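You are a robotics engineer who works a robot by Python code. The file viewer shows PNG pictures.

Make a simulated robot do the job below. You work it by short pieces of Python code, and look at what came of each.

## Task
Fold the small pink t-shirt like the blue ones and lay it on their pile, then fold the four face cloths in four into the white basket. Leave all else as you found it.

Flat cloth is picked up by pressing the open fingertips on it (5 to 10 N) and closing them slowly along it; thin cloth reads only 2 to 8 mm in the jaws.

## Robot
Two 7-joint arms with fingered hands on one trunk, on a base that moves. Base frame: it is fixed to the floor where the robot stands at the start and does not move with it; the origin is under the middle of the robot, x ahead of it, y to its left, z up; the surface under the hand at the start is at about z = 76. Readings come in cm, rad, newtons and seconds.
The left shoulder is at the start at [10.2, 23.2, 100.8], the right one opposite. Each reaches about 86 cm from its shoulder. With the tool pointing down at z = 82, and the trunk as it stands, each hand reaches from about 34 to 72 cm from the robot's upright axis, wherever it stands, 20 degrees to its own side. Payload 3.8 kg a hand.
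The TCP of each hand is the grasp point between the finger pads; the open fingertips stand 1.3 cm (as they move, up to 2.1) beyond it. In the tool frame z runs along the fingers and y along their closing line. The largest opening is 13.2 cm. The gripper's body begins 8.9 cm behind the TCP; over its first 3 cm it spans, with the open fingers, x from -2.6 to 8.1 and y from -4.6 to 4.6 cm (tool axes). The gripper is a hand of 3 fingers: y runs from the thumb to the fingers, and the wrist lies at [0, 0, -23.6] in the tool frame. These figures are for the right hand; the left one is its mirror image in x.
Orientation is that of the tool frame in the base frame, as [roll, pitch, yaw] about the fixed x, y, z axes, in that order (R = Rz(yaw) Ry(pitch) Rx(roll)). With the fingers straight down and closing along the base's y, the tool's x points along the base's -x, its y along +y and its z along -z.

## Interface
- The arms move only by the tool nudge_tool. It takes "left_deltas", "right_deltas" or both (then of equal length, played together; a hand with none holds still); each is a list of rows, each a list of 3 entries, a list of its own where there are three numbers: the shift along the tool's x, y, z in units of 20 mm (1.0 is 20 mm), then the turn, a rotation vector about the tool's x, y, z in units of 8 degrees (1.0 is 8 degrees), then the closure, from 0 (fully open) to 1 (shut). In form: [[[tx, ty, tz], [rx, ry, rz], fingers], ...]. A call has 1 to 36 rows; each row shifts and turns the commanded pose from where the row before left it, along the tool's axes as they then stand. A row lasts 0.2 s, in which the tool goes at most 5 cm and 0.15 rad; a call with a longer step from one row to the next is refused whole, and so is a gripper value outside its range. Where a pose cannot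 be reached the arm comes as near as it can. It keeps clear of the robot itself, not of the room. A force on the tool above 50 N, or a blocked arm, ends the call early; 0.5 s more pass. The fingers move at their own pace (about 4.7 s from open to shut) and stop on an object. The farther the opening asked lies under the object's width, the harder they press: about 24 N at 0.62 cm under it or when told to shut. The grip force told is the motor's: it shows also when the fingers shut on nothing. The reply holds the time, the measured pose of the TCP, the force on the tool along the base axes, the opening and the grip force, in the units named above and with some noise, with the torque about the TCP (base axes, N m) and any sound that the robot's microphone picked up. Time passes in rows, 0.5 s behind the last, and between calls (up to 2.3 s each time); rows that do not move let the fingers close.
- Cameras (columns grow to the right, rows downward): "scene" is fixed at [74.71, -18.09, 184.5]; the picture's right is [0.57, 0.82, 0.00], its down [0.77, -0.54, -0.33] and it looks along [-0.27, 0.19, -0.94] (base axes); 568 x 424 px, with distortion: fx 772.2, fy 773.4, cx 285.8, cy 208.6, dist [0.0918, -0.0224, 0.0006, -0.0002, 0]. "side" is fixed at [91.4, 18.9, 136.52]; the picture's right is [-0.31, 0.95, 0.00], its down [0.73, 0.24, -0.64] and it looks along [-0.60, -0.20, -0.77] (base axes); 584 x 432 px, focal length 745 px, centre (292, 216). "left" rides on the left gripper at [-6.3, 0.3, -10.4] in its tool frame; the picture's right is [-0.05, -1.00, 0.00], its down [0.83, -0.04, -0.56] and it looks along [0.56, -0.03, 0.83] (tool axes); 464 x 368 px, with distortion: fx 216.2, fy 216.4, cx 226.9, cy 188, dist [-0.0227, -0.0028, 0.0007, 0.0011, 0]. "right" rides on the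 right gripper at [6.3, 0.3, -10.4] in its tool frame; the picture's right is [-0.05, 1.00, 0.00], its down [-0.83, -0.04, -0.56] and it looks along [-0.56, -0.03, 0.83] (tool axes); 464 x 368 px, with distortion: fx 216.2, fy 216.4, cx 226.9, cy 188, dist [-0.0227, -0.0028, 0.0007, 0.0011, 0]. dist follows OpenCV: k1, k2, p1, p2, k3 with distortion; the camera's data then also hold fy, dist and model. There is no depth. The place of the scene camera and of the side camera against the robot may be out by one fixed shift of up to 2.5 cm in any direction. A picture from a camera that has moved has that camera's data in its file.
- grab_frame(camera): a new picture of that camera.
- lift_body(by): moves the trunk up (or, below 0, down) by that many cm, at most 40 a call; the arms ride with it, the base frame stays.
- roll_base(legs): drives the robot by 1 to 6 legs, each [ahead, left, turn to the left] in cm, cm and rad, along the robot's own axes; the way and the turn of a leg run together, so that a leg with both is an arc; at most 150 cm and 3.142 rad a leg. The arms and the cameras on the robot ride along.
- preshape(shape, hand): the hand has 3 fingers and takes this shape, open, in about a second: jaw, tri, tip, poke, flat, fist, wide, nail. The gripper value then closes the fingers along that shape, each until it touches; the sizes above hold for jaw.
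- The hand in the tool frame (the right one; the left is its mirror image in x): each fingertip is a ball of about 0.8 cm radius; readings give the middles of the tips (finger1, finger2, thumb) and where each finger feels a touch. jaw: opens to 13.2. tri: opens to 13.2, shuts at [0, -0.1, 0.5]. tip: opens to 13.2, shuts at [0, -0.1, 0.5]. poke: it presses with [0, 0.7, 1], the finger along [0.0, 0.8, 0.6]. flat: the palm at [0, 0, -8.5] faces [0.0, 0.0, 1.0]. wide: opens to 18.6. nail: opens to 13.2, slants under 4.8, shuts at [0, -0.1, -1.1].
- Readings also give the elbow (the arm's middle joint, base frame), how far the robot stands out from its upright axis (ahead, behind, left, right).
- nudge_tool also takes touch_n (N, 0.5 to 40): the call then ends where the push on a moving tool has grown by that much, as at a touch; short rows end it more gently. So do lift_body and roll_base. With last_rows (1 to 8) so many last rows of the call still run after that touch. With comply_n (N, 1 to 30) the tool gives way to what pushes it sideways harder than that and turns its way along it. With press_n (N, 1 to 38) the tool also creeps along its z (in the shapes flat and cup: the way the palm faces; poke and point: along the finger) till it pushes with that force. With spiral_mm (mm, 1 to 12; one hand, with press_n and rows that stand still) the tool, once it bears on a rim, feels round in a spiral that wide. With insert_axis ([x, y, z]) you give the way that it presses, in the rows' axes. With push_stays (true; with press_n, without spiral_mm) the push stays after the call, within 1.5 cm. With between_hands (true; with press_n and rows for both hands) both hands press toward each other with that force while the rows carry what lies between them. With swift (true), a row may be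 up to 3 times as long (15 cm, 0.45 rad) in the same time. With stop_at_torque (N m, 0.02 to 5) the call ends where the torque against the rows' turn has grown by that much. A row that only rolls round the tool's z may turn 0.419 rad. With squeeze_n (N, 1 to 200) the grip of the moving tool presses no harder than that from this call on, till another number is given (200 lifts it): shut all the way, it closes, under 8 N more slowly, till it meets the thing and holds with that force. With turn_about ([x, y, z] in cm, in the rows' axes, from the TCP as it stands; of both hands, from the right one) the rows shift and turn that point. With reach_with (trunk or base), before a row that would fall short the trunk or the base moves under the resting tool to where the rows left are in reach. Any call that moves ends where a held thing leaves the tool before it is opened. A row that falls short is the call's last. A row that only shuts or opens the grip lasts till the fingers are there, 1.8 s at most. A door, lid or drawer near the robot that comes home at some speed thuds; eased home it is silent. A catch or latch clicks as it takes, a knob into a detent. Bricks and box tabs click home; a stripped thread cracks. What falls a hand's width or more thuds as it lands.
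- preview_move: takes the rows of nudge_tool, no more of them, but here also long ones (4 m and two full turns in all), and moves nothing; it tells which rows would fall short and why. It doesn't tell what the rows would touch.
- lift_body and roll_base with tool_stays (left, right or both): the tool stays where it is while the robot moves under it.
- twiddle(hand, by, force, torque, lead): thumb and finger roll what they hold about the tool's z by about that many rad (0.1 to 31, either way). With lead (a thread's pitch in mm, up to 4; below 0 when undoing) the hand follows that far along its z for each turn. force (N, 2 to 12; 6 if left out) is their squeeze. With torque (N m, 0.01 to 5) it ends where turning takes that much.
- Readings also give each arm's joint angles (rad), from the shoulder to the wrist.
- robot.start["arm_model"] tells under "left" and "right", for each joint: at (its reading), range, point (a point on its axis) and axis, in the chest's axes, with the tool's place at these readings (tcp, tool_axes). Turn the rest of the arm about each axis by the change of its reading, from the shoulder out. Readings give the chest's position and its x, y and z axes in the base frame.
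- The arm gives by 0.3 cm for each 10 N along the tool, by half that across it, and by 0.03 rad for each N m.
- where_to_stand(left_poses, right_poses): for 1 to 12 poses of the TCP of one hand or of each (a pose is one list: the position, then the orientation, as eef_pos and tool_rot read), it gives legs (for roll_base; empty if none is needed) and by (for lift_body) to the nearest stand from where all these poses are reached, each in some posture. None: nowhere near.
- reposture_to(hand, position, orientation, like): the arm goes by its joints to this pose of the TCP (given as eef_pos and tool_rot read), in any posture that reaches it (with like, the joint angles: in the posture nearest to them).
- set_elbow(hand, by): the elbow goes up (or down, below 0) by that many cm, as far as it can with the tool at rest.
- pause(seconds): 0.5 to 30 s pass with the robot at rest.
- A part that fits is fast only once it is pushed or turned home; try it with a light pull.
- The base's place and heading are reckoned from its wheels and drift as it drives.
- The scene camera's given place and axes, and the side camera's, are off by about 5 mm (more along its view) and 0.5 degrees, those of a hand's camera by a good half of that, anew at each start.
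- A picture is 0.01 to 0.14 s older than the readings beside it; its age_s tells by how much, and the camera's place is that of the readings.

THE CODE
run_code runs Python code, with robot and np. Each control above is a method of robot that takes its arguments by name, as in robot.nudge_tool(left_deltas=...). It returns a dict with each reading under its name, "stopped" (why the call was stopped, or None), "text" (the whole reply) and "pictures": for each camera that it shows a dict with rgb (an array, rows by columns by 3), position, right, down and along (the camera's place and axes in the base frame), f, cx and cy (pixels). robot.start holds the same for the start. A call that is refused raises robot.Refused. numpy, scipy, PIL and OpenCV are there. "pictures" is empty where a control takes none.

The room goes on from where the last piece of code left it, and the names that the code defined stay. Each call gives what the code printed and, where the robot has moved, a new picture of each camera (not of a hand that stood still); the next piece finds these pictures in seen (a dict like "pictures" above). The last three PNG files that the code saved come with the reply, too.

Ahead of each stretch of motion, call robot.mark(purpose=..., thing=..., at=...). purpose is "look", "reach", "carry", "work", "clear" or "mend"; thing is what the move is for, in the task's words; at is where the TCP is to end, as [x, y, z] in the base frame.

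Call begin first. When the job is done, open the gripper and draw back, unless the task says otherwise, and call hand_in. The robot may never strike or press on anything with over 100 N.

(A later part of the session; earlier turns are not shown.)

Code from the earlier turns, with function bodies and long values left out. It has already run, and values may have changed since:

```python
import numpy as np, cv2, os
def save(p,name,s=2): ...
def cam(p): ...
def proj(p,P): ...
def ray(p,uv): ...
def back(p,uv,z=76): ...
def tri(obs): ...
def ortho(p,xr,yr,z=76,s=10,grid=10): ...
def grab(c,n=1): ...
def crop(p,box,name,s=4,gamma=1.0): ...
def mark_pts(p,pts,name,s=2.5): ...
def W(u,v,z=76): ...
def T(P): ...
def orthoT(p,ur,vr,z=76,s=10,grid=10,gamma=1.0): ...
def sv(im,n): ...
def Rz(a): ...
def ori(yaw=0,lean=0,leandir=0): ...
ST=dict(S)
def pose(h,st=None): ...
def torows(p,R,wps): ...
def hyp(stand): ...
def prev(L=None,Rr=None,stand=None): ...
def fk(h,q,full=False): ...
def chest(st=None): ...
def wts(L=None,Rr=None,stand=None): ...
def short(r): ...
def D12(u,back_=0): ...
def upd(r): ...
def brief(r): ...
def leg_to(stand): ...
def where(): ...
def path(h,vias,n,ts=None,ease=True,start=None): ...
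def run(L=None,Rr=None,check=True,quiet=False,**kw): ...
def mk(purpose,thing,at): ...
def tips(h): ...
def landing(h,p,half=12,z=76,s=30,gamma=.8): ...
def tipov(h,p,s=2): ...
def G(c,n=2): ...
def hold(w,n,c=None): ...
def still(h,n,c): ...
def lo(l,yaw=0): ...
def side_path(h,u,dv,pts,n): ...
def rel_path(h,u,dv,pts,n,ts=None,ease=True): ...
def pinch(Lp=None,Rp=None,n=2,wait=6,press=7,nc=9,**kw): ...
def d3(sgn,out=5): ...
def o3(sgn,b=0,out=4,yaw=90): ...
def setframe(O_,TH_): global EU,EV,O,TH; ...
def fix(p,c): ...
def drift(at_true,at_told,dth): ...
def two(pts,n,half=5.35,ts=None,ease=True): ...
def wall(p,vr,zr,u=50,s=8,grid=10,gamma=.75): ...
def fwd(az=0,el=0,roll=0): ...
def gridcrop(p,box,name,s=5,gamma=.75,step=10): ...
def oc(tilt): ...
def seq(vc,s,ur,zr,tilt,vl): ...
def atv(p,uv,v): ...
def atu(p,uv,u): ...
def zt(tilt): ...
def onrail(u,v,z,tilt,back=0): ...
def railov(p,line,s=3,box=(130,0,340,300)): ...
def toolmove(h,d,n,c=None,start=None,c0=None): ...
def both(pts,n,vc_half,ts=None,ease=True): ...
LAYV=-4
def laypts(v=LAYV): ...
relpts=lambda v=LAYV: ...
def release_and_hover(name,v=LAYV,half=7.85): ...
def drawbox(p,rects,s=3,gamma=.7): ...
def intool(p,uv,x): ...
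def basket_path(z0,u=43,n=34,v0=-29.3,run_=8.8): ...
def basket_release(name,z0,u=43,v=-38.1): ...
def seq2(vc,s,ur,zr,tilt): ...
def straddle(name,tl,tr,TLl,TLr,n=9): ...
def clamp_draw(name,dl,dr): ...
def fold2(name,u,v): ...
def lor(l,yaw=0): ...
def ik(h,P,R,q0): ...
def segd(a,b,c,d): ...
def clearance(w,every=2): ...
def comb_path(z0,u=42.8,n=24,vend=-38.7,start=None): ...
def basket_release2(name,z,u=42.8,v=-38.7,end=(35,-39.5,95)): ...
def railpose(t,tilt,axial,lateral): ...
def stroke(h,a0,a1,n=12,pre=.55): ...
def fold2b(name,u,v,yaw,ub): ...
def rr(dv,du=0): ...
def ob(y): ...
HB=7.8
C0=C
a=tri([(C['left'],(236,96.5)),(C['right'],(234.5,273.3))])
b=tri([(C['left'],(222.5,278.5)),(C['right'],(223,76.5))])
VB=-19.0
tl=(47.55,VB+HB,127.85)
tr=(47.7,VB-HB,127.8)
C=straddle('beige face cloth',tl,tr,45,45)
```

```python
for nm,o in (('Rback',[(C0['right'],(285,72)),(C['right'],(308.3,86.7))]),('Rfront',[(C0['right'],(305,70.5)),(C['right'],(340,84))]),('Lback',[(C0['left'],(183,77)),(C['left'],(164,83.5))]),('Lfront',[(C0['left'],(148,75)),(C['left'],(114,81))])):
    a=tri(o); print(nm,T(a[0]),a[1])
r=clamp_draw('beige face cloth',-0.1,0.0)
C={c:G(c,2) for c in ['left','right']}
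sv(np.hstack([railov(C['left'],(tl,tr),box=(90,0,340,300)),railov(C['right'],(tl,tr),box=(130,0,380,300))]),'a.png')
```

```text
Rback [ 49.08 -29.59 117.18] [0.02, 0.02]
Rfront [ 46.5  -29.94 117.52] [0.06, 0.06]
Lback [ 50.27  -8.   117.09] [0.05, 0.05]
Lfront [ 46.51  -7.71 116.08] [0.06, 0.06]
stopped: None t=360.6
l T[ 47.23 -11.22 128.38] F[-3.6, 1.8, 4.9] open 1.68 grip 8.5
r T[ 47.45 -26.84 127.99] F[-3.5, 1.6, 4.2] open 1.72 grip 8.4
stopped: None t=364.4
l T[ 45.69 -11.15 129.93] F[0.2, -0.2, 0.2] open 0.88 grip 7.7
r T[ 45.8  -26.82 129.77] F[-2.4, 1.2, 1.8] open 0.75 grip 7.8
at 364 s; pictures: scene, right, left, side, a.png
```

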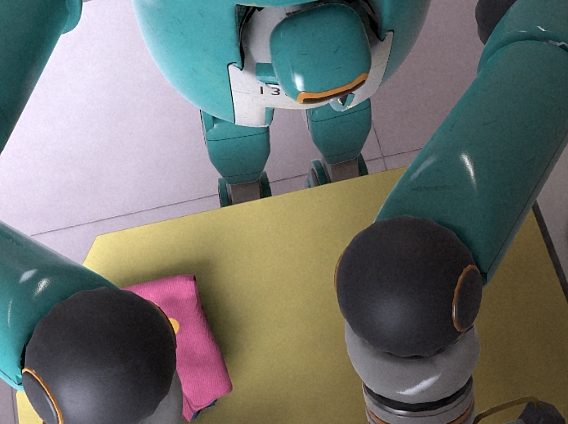

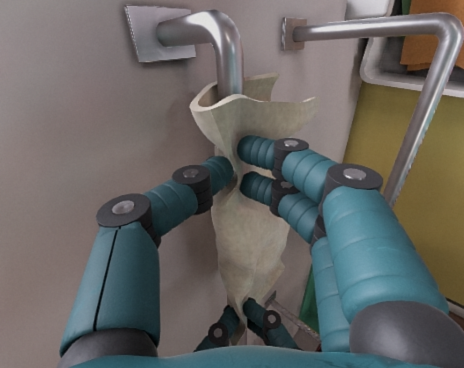

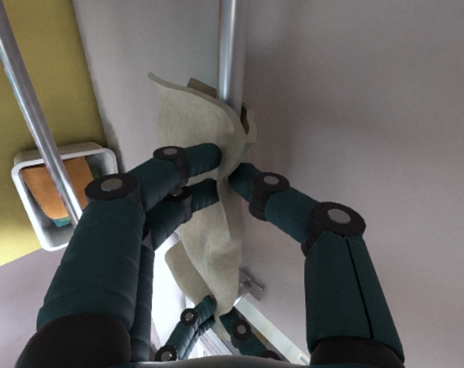

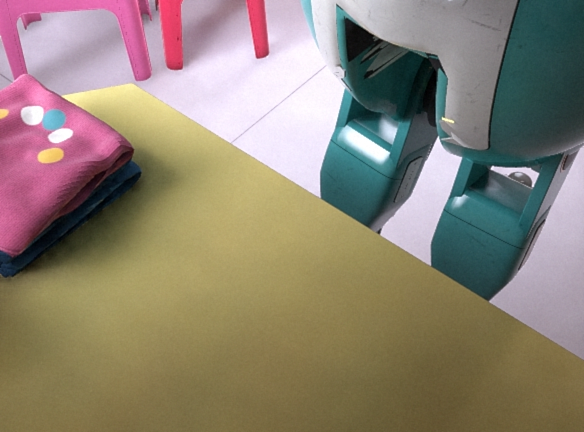

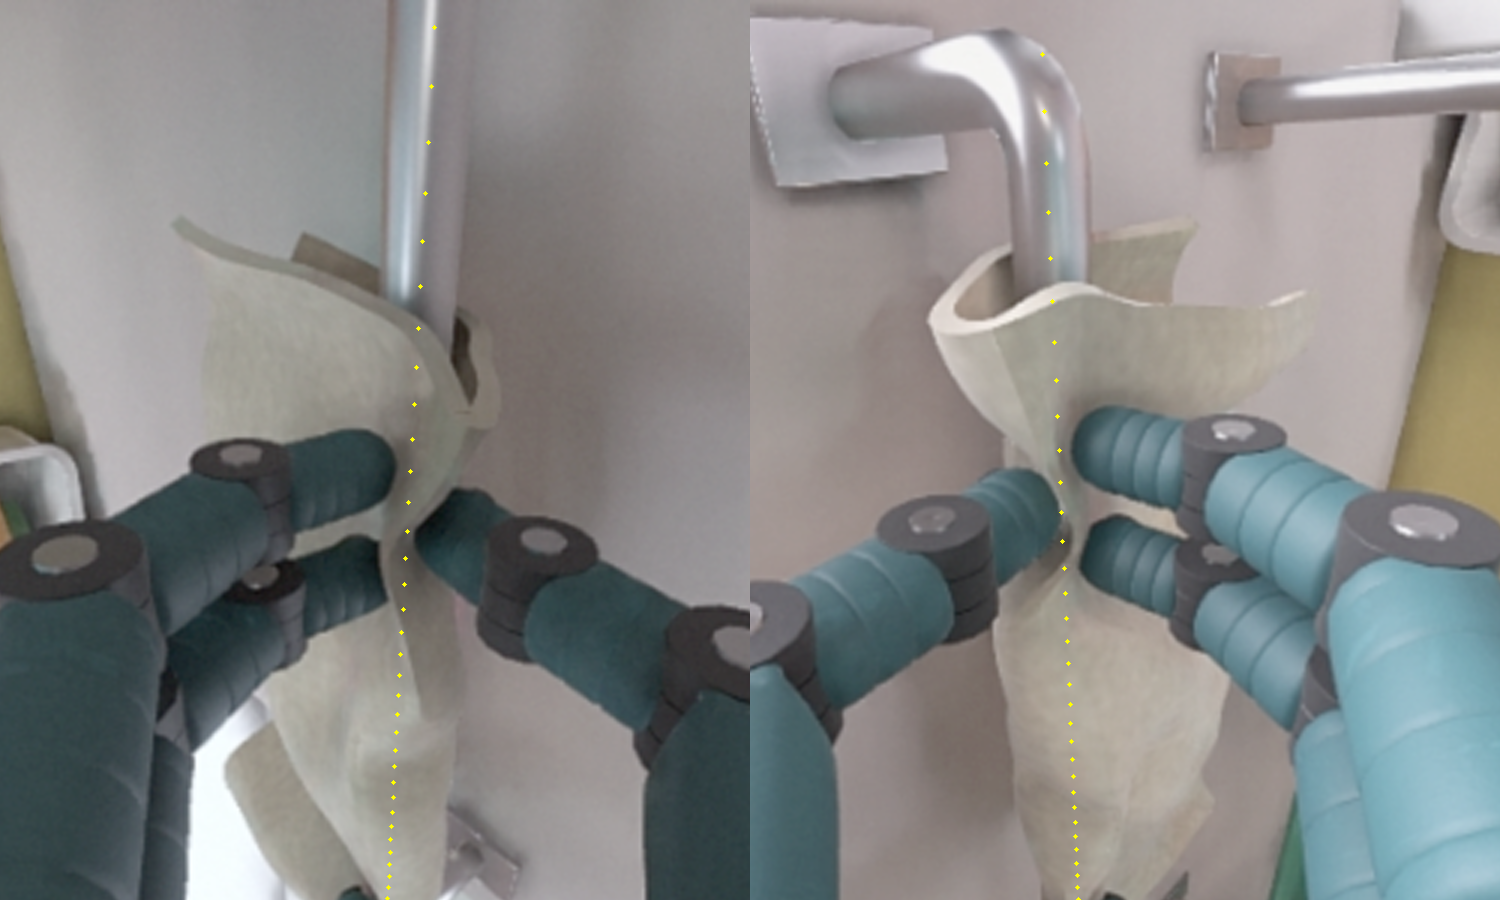

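```python
mk('carry','beige face cloth',W(22,LAYV-7.85,78.8))
L,Rr=both([(41.5,VB,134.5,50,1),(34,VB,135.5,52,1),(29.5,VB+4,128,48,1),(29,-4,112,38,1)],30,7.85)
print(short(prev(L,Rr)))
r=run(L,Rr,squeeze_n=20)
if min(r['left_opening'],r['right_opening'])>0.3:
    r=upd(robot.lift_body(by=-16)); brief(r)
C={c:G(c,2) for c in ['left','right','side']}
sv(np.hstack([cv2.resize(((C[c]['rgb']/255.)**.7*255).astype(np.uint8),None,fx=2,fy=2,interpolation=cv2.INTER_CUBIC) for c in('left','right')]),'a.png')
```

```text
[('l', 'None'), ('r', 'None')]
stopped: None t=370.9
l T[ 29.01   3.84 112.  ] F[-0.3, -0.1, 0.2] open 0.74 grip 20.1
r T[ 29.11 -11.79 112.01] F[-1.6, 1.1, 1.9] open 0.66 grip 19.9
stopped: None t=373.5
l T[28.94  3.89 96.13] F[-0.1, -0.3, 0.2] open 0.74 grip 19.5
r T[ 29.06 -11.8   96.08] F[-1.9, 1.3, 1.7] open 0.65 grip 19.9
at 374 s; pictures: scene, right, left, side, a.png
```

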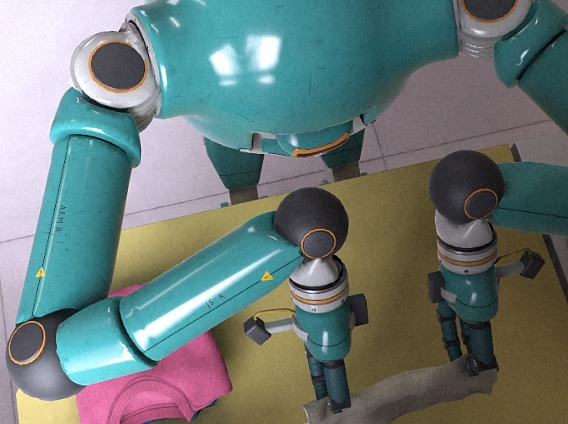

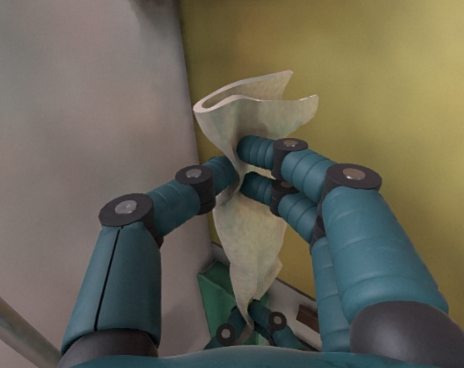

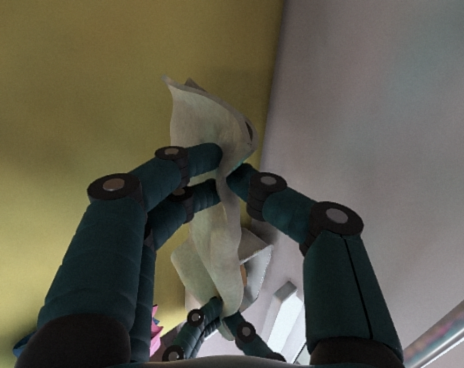

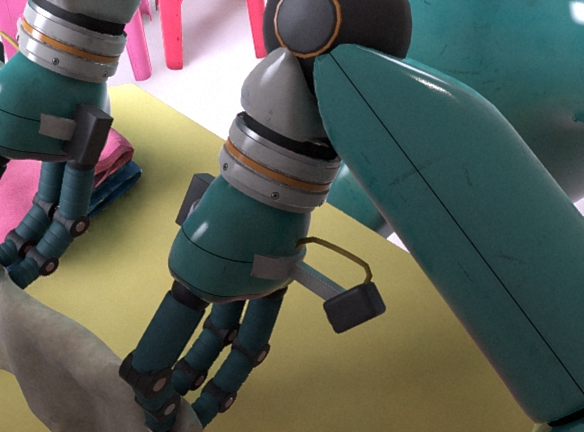

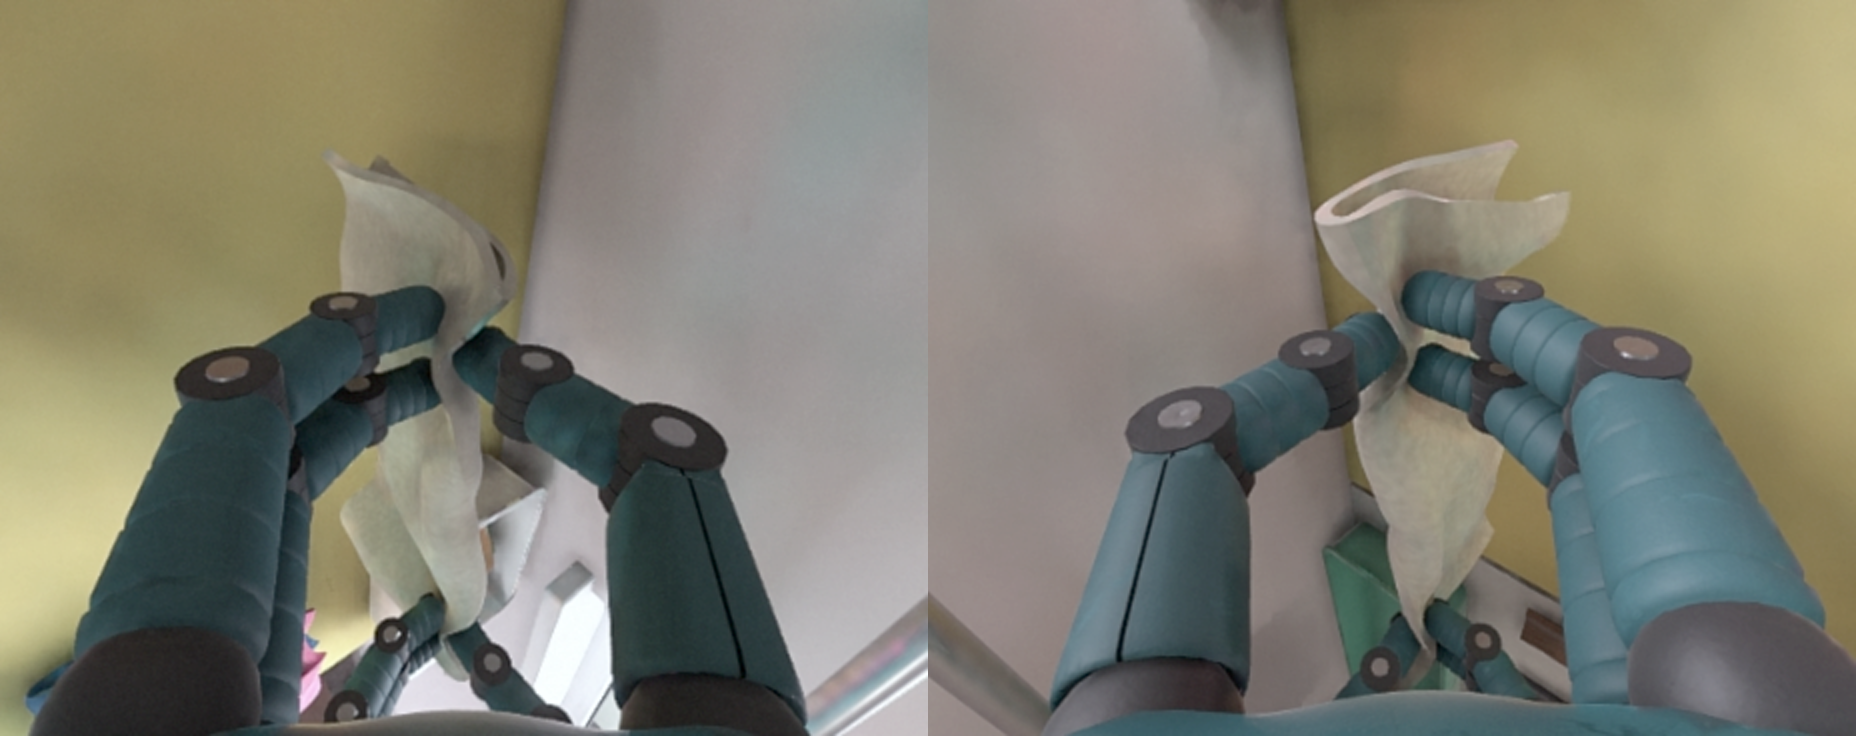

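```python
L,Rr=both(laypts(),20,7.85)
r=run(L,Rr)
r=release_and_hover('beige face cloth')
C={c:G(c,3) for c in ['left','right','side','scene']}
sv(landing('right',C['right'],half=15,z=76.8,s=28),'a.png')
sv(orthoT(C['left'],(14,40),(-20,12),z=76.8,s=28,grid=2,gamma=.7),'b.png')
```

```text
stopped: None t=378.6
l T[21.96  3.8  78.72] F[0.1, 0.1, 0.1] open 0.74 grip 19.9
r T[ 21.98 -11.88  78.71] F[-1.2, 0.8, 1.6] open 0.65 grip 20.1
stopped: None t=384.7
l T[21.99 16.92 92.98] F[-0.2, -0.3, 0.2] open 4.28 grip 0.1
r T[25.57 -3.98 83.97] F[-0.2, 0.1, -0.2] open 4.33 grip 0.0
at 385 s; pictures: scene, right, left, side, a.png, b.png
```

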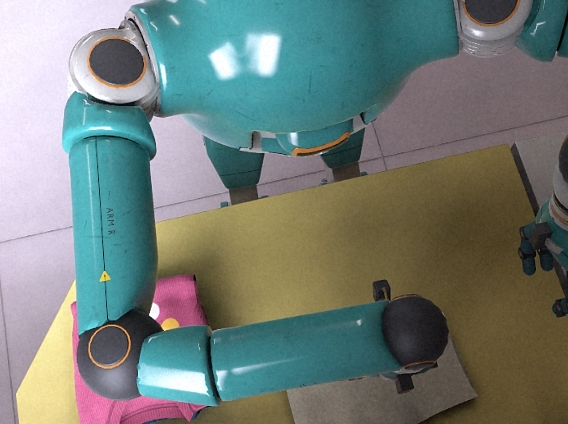

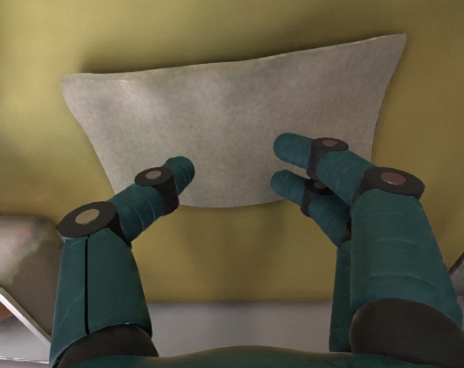

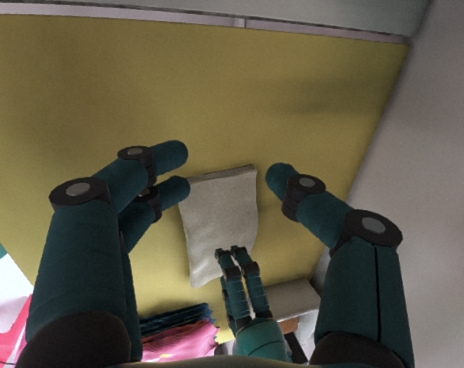

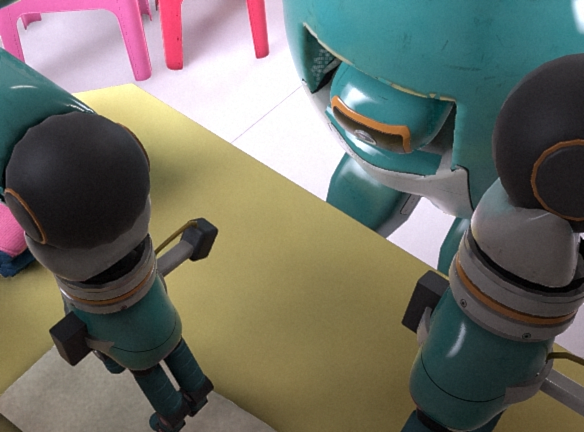

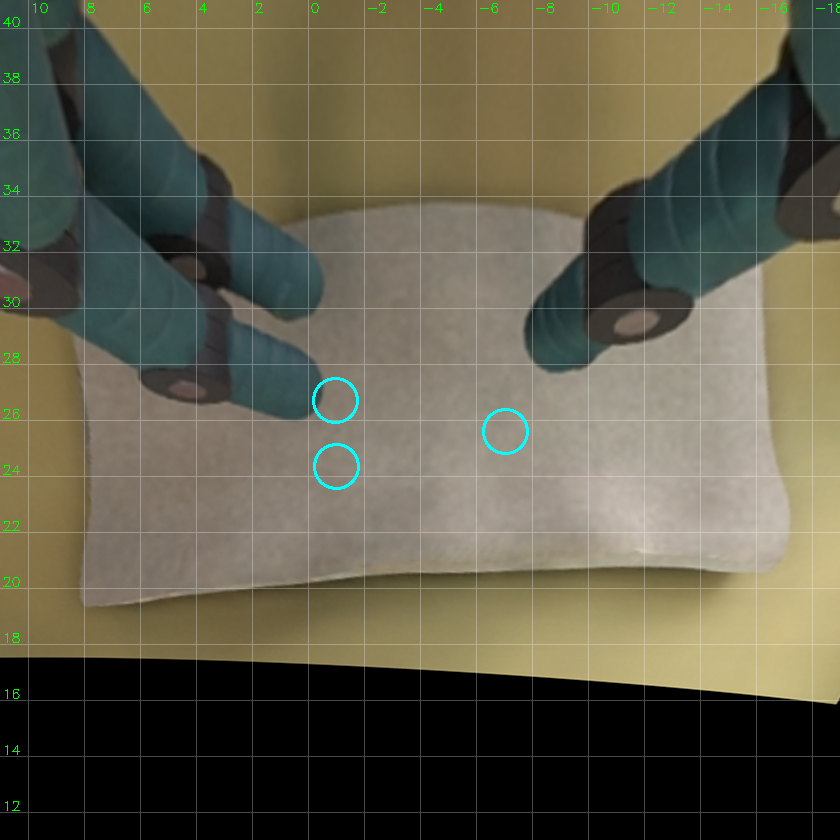

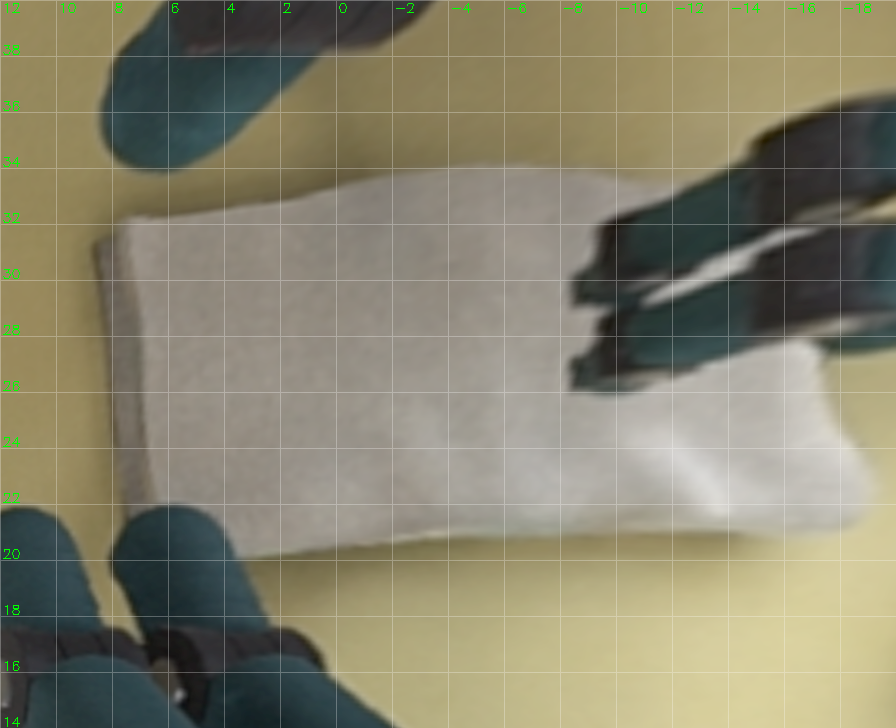

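```python
r=fold2b('beige face cloth',26.7,-4.0,2.5,42)
C={c:G(c,3) for c in ['left','right']}
crop(C['right'],(0,0,464,368),'a.png',2.8,.7)
crop(C['left'],(150,180,400,368),'b.png',4,.7)
```

```text
stopped: None t=391.1
l T[21.96 16.92 93.  ] F[-0.2, 0.1, 0.1] open 4.28 grip 0.0
r T[26.73 -3.84 77.63] F[1.1, 1.9, 8.1] open 1.5 grip 19.8
0 [26.69 -3.86 78.42] wrist [ 26.51  -4.24 102.05] elbow [ 20.44 -33.49 100.68] fore 15.0 hand 15.0 err 0.00
4 [26.65 -4.06 83.33] wrist [ 26.59  -5.04 106.94] elbow [ 20.43 -34.05 103.1 ] fore 13.2 hand 13.2 err 0.00
8 [27.55 -5.24 88.5 ] wrist [ 27.56 -11.62 111.25] elbow [ 19.2  -39.26 103.47] fore 12.1 hand 11.9 err 0.00
12 [29.96 -8.23 89.69] wrist [ 30.   -23.23 107.95] elbow [ 15.   -47.37  98.62] fore 9.6 hand 9.6 err 0.00
16 [ 33.86 -11.94  89.76] wrist [ 33.86 -31.44 103.11] elbow [ 12.07 -49.98  94.4 ] fore 8.5 hand 8.5 err 0.00
20 [ 39.23 -14.75  89.43] wrist [ 39.23 -34.94 101.72] elbow [ 13.48 -48.03  93.99] fore 8.0 hand 8.0 err 0.00
23 [ 42.  -16.   89.2] wrist [ 42.   -36.46 101.02] elbow [ 14.64 -46.44  94.22] fore 9.2 hand 9.2 err 0.00
stopped: None t=396.3
l T[21.99 16.9  93.03] F[-0.3, 0.0, 0.1] open 4.28 grip 0.1
r T[ 42.09 -16.04  88.85] F[-1.5, -0.8, -0.3] open 1.0 grip 19.9
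at 397 s; pictures: scene, right, side, a.png, b.png
```

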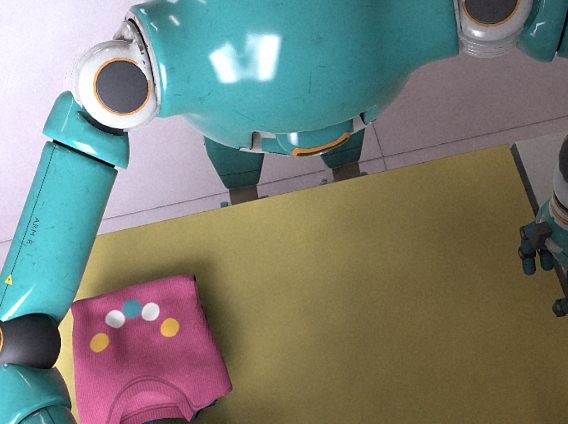

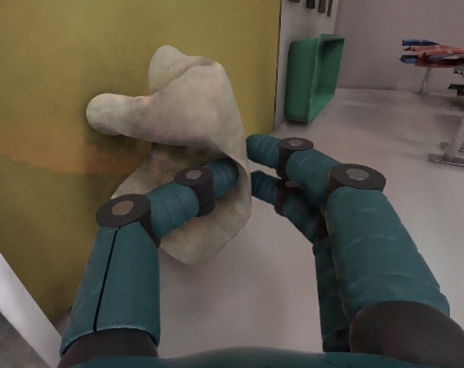

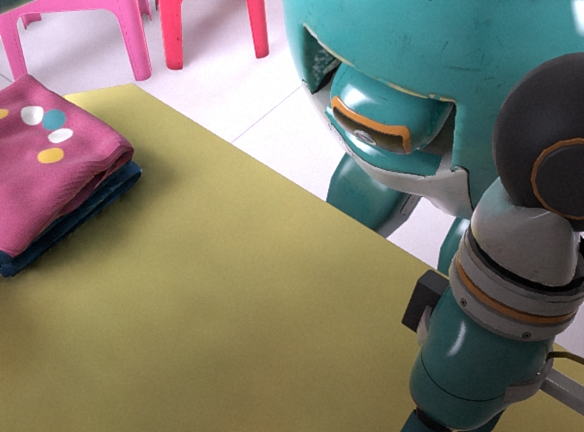

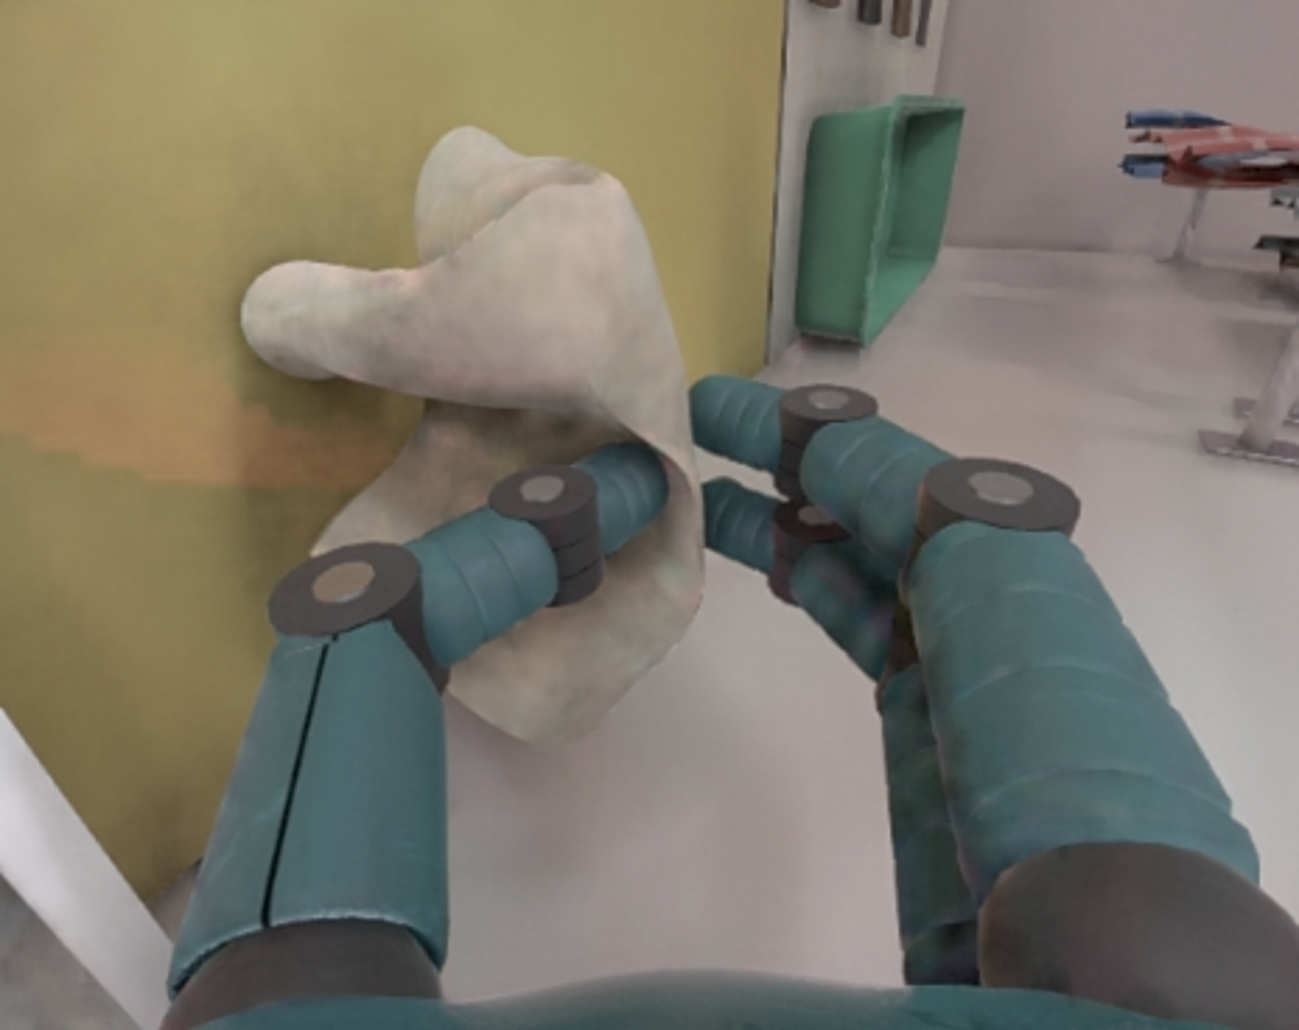

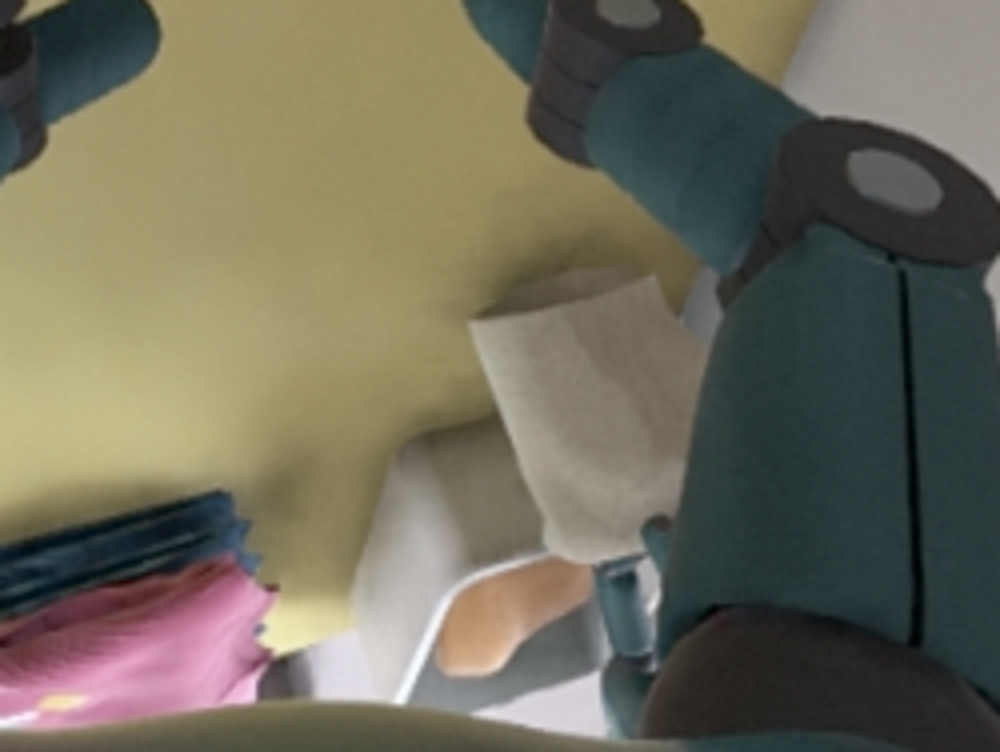

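```python
for nm,o in (('upper near corner',[(C['right'],(165,47)),(C['left'],(267.5,260.5))]),('lower near corner',[(C['right'],(88,110)),(C['left'],(268.5,259))]),('crease near',[(C['right'],(217,66)),(C['left'],(287,313))]),('lower far',[(C['right'],(111,197)),(C['left'],(308,248))])):
    a=tri(o); print(nm,T(a[0]),a[1])
print([atu(C['right'],(88,110),u) for u in(36,37,38,39)])
print([atu(C['right'],(111,197),u) for u in(47,48,49)])
print([atu(C['right'],(190,264),u) for u in(47,48,49)])
print(T(C['right']['position']))
gridcrop(C['left'],(230,230,340,368),'a.png',7)
def arc_comb(u=43,vend=-43,zend=88,lend=-48,n=34):
    return path('right',[(W(u-.6,-17.6,91.3),lo(-58),1),(W(u,-21,92.8),lo(-56),1),(W(u,-25.5,93.2),lo(-54),1),(W(u,-31,92),lo(-52),1),(W(u,-37,90),lo(-50),1),(W(u,vend,zend),lo(lend),1)],n)
Rr=arc_comb(); clearance(Rr,3); print(short(prev(None,Rr)))
```

```text
upper near corner [ 35.76 -10.93  80.09] [0.1, 0.1]
lower near corner [ 39.16 -16.37  76.18] [0.33, 0.33]
crease near [ 36.68 -16.1   87.99] [0.15, 0.15]
lower far [ 48.63 -16.38  75.36] [0.97, 0.97]
[array([ 36.  , -25.42,  94.5 ]), array([ 37.  , -22.78,  89.24]), array([ 38.  , -20.14,  83.97]), array([ 39.  , -17.5 ,  78.71])]
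[array([ 47.  , -17.22,  76.21]), array([ 48.  , -16.5 ,  74.58]), array([ 49.  , -15.77,  72.94])]
[array([ 47.  , -19.47,  87.29]), array([ 48.  , -18.94,  86.68]), array([ 49.  , -18.42,  86.06])]
[ 36.09 -25.18  94.02]
0 [ 42.12 -16.18  89.19] wrist [ 42.17 -36.5  101.25] elbow [ 14.79 -46.43  94.46] fore 9.0 hand 9.0 err 0.00
3 [ 42.27 -16.92  90.55] wrist [ 42.29 -37.08 102.88] elbow [ 14.94 -46.59  95.4 ] fore 7.8 hand 7.8 err 0.00
6 [ 42.56 -18.41  91.85] wrist [ 42.56 -38.33 104.57] elbow [ 15.04 -46.83  96.51] fore 7.3 hand 7.0 err 0.00
9 [ 43.   -21.01  92.8 ] wrist [ 43.   -40.6  106.02] elbow [ 15.04 -47.18  97.7 ] fore 8.4 hand 7.1 err 0.00
12 [ 43.03 -24.17  93.16] wrist [ 43.03 -43.43 106.86] elbow [ 14.65 -47.94  98.55] fore 10.8 hand 8.2 err 0.00
15 [ 43.   -27.63  92.93] wrist [ 43.   -46.56 107.08] elbow [ 14.23 -48.65  99.18] fore 13.8 hand 10.1 err 0.00
18 [ 43.   -31.12  91.97] wrist [ 43.   -49.73 106.53] elbow [ 13.92 -49.1   99.54] fore 17.0 hand 12.6 err 0.00
21 [ 43.   -34.41  90.91] wrist [ 43.   -52.74 105.83] elbow [ 13.89 -49.2   99.94] fore 19.8 hand 15.3 err 0.00
24 [ 43.   -37.37  89.88] wrist [ 42.99 -55.44 105.11] elbow [ 14.19 -48.86 100.48] fore 21.8 hand 17.8 err 0.00
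27 [ 43.   -39.87  89.04] wrist [ 42.99 -57.72 104.54] elbow [ 14.92 -47.93 101.32] fore 23.0 hand 20.0 err 0.00
30 [ 43.   -41.77  88.41] wrist [ 42.94 -59.43 104.11] elbow [ 16.52 -45.45 103.07] fore 22.5 hand 21.6 err 0.04
33 [ 43. -43.  88.] wrist [ 42.44 -60.35 103.9 ] elbow [ 16.52 -45.43 103.26] fore 23.0 hand 22.6 err 0.40
[('l', 'None'), ('r', 'row 32 (row 32: the arm is stretched; short by 0.6 cm and 0.0 rad; the last pose is in reach with the trunk mo')]
at 397 s; pictures: scene, side, a.png
```

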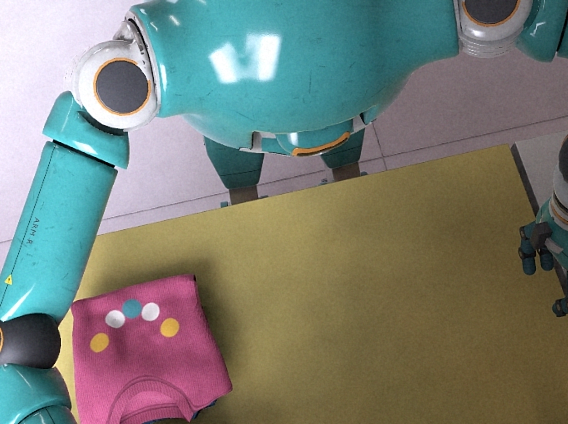

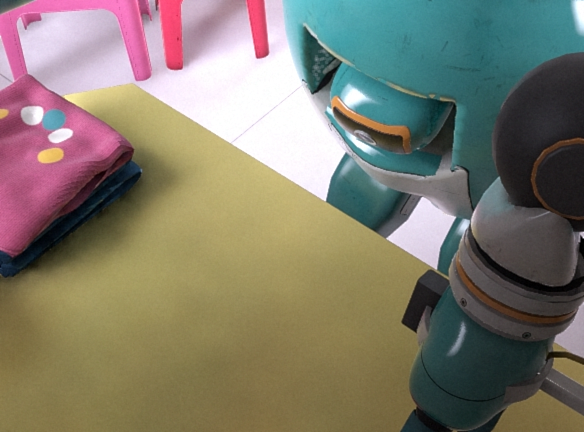

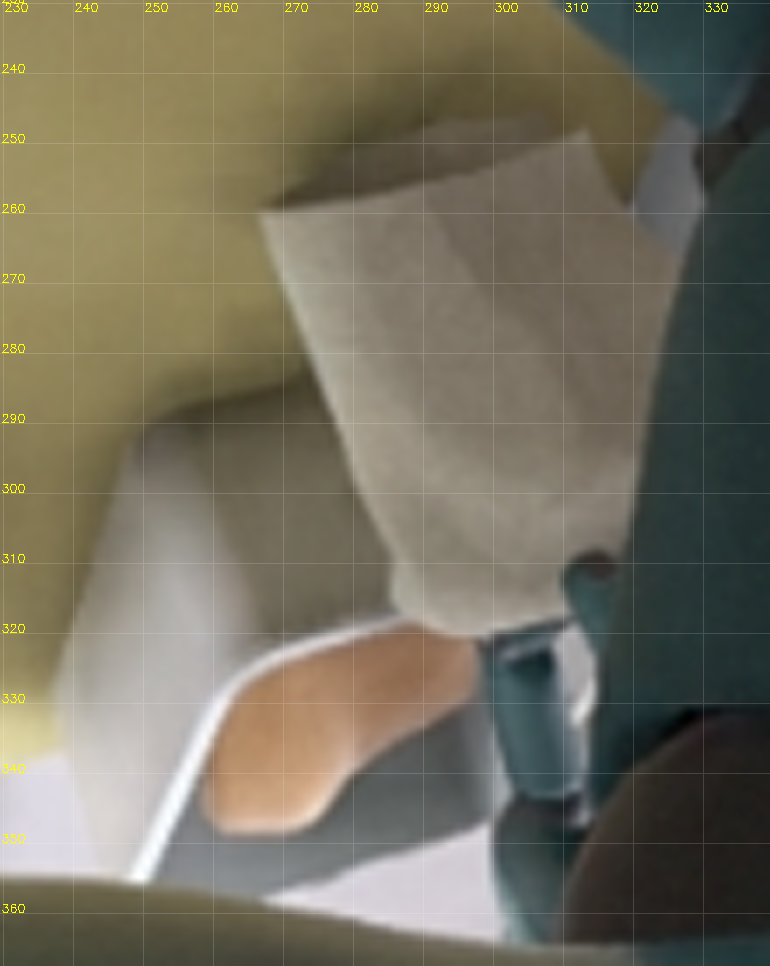

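```python
def arc_comb(u=42.7,vend=-42,zend=87.6,lend=-42,n=34):
    return path('right',[(W(u-.4,-17.6,91),lo(-63),1),(W(u,-21,92.5),lo(-61),1),(W(u,-25.5,93),lo(-56),1),(W(u,-31,91.7),lo(-52),1),(W(u,-36.5,89.6),lo(-48),1),(W(u,vend,zend),lo(lend),1)],n)
Rr=arc_comb(); clearance(Rr,3)
mk('carry','beige face cloth',W(42.7,-42,87.6))
r=run(None,Rr)
C={c:G(c,3) for c in ['left','right']}
crop(C['right'],(0,0,464,368),'a.png',2.8,.7)
sv(drawbox(C['left'],rr(0),s=4)[230*4:368*4,200*4:360*4],'b.png')
```

```text
0 [ 42.11 -16.17  89.15] wrist [ 42.16 -36.62 100.99] elbow [ 14.72 -46.45  94.29] fore 9.2 hand 9.2 err 0.00
3 [ 42.21 -16.92  90.32] wrist [ 42.23 -37.72 101.53] elbow [ 14.6  -46.73  94.47] fore 9.3 hand 9.3 err 0.00
6 [ 42.42 -18.47  91.57] wrist [ 42.41 -39.41 102.51] elbow [ 14.49 -47.14  95.08] fore 9.5 hand 9.2 err 0.00
9 [ 42.71 -21.17  92.53] wrist [ 42.71 -41.8  104.06] elbow [ 14.42 -47.68  96.32] fore 10.3 hand 9.0 err 0.00
12 [ 42.72 -24.13  92.94] wrist [ 42.72 -44.06 105.64] elbow [ 14.22 -48.35  97.64] fore 11.7 hand 9.2 err 0.00
15 [ 42.7  -27.42  92.76] wrist [ 42.7  -46.68 106.45] elbow [ 13.92 -48.96  98.63] fore 14.0 hand 10.4 err 0.00
18 [ 42.7  -30.83  91.75] wrist [ 42.7  -49.49 106.26] elbow [ 13.64 -49.42  99.18] fore 16.8 hand 12.7 err 0.00
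21 [ 42.7  -34.02  90.59] wrist [ 42.7  -52.08 105.84] elbow [ 13.54 -49.61  99.66] fore 19.3 hand 15.1 err 0.00
24 [ 42.7  -36.84  89.47] wrist [ 42.7 -54.3 105.4] elbow [ 13.65 -49.53 100.13] fore 21.2 hand 17.4 err 0.00
27 [ 42.7  -39.16  88.62] wrist [ 42.7  -55.91 105.29] elbow [ 13.9  -49.27 100.71] fore 22.3 hand 19.1 err 0.00
30 [ 42.7  -40.9   87.99] wrist [ 42.7  -57.08 105.21] elbow [ 14.21 -48.9  101.22] fore 22.9 hand 20.5 err 0.00
33 [ 42.7 -42.   87.6] wrist [ 42.7  -57.81 105.16] elbow [ 14.49 -48.55 101.59] fore 23.3 hand 21.3 err 0.00
stopped: None t=403.9
l T[22.   16.91 93.02] F[-0.1, -0.1, 0.0] open 4.28 grip 0.1
r T[ 42.7  -41.94  87.52] F[-0.4, -0.5, -0.4] open 0.94 grip 20.1
at 404 s; pictures: scene, right, side, a.png, b.png
```

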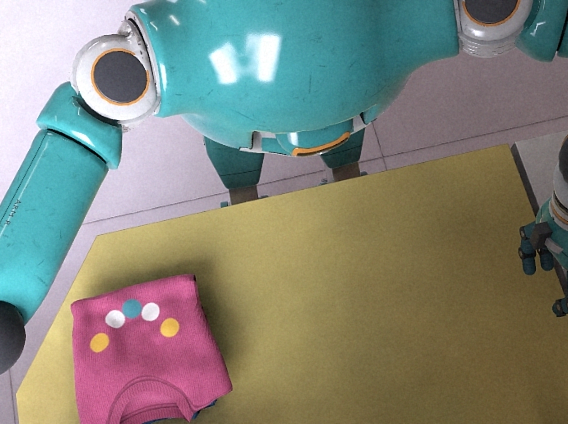

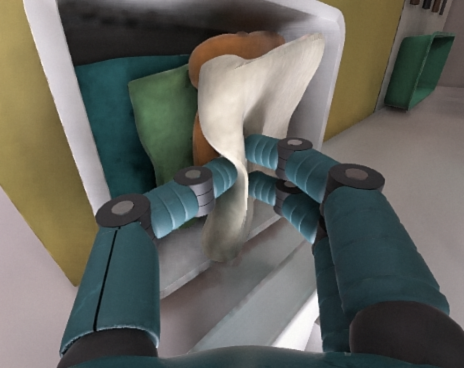

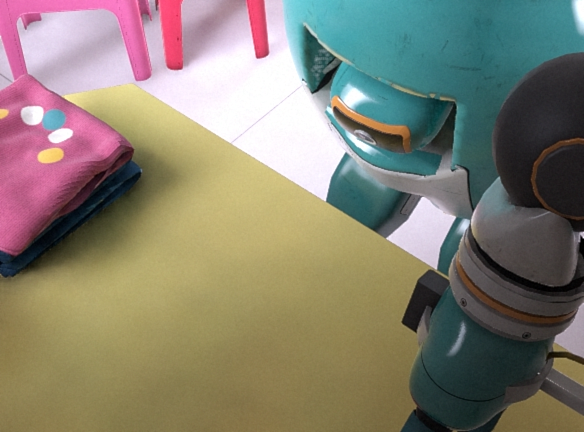

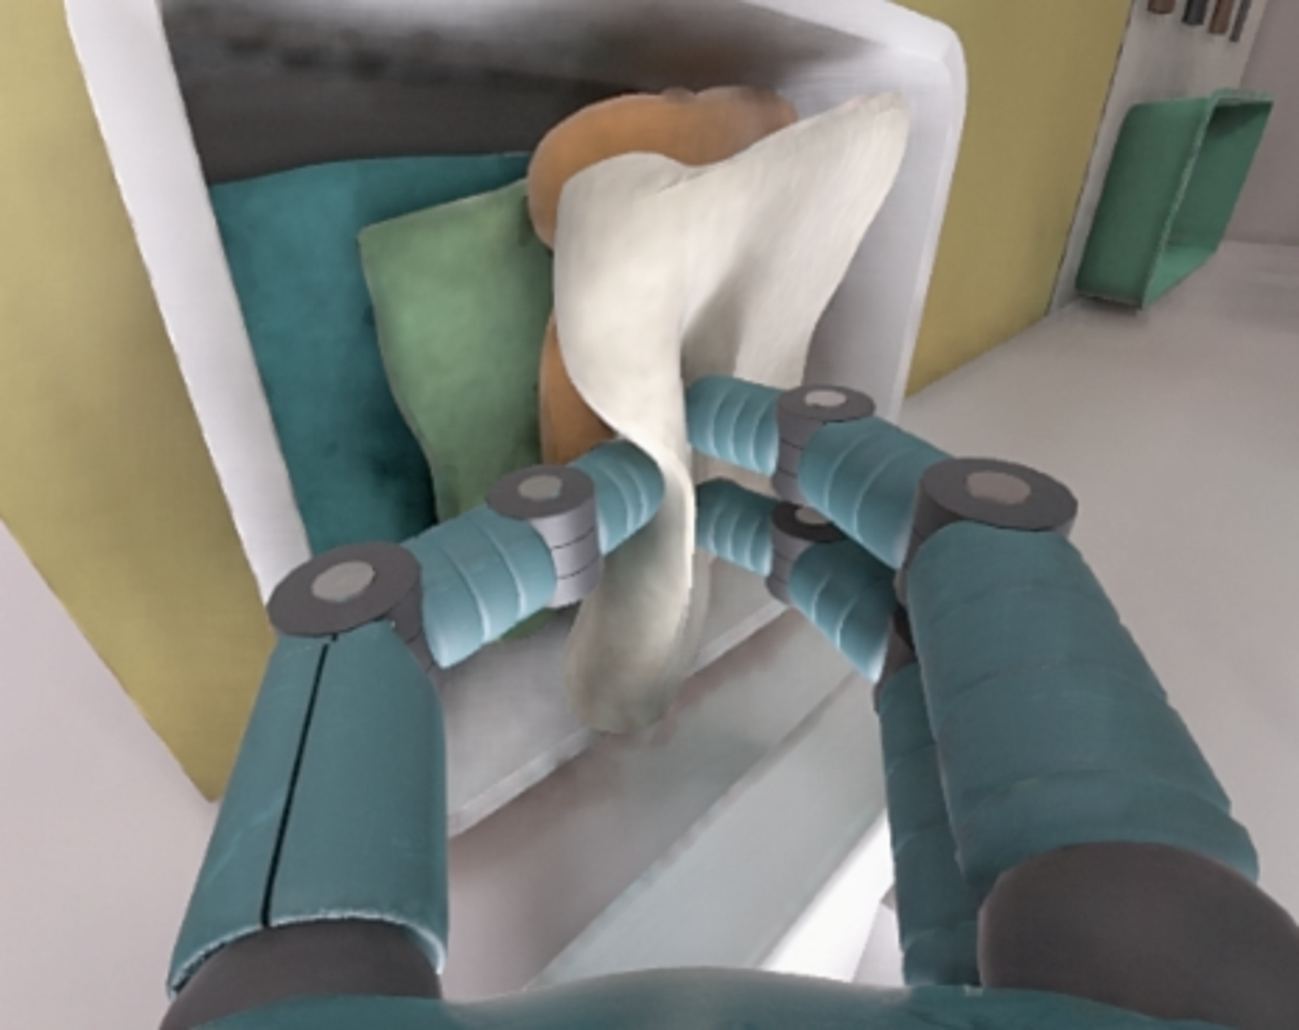

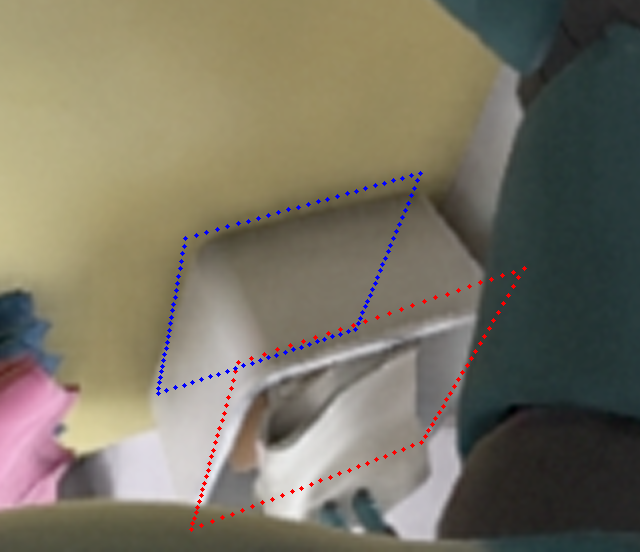

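```python
u=42.7
Rr=path('right',[(W(u,-42.5,87.1),lo(-37),.82),(W(u-.1,-44.3,88.5),lo(-30),.8),(W(u-.7,-44.6,92.5),lo(-18),.77),(W(39,-40.5,96),lo(-8),.72)],19,ts=[.27,.47,.7,1],ease=False)
clearance(Rr,3); print(short(prev(None,Rr)))
mk('clear','beige face cloth',W(39,-40.5,96))
r=run(None,Rr)
C={c:G(c,4) for c in ['left','right']}
crop(C['right'],(60,20,400,320),'a.png',3.5,.75)
sv(orthoT(C['right'],(28,58),(-54,-20),z=84.5,s=25,grid=2,gamma=.7),'b.png')
gridcrop(C['left'],(230,270,340,368),'c.png',8)
```

```text
0 [ 42.7  -41.97  87.32] wrist [ 42.78 -57.56 105.08] elbow [ 14.55 -48.42 101.34] fore 23.1 hand 21.4 err 0.00
3 [ 42.7 -42.3  87.1] wrist [ 42.72 -56.91 105.68] elbow [ 14.25 -48.83 101.4 ] fore 22.7 hand 21.2 err 0.00
6 [ 42.72 -43.43  87.54] wrist [ 42.72 -56.49 107.23] elbow [ 14.23 -48.89 102.25] fore 22.2 hand 20.8 err 0.00
9 [ 42.45 -44.39  89.27] wrist [ 42.45 -55.14 110.32] elbow [ 13.9  -49.29 103.59] fore 21.1 hand 19.3 err 0.00
12 [ 42.05 -44.58  92.26] wrist [ 42.05 -52.21 114.63] elbow [ 13.71 -49.35 105.5 ] fore 19.2 hand 16.5 err 0.00
15 [ 40.99 -43.55  94.37] wrist [ 40.99 -48.97 117.37] elbow [ 13.18 -49.87 106.41] fore 17.5 hand 13.7 err 0.00
18 [ 39.  -40.5  96. ] wrist [ 39.   -43.79 119.4 ] elbow [ 12.66 -50.4  106.87] fore 14.6 hand 9.3 err 0.00
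[('l', 'None'), ('r', 'None')]
stopped: None t=408.2
l T[21.99 16.91 93.03] F[0.1, -0.1, 0.1] open 4.28 grip 0.0
r T[ 39.01 -40.42  96.  ] F[0.1, -0.6, 0.1] open 3.59 grip 0.0
at 408 s; pictures: scene, right, side, a.png, b.png, c.png
```

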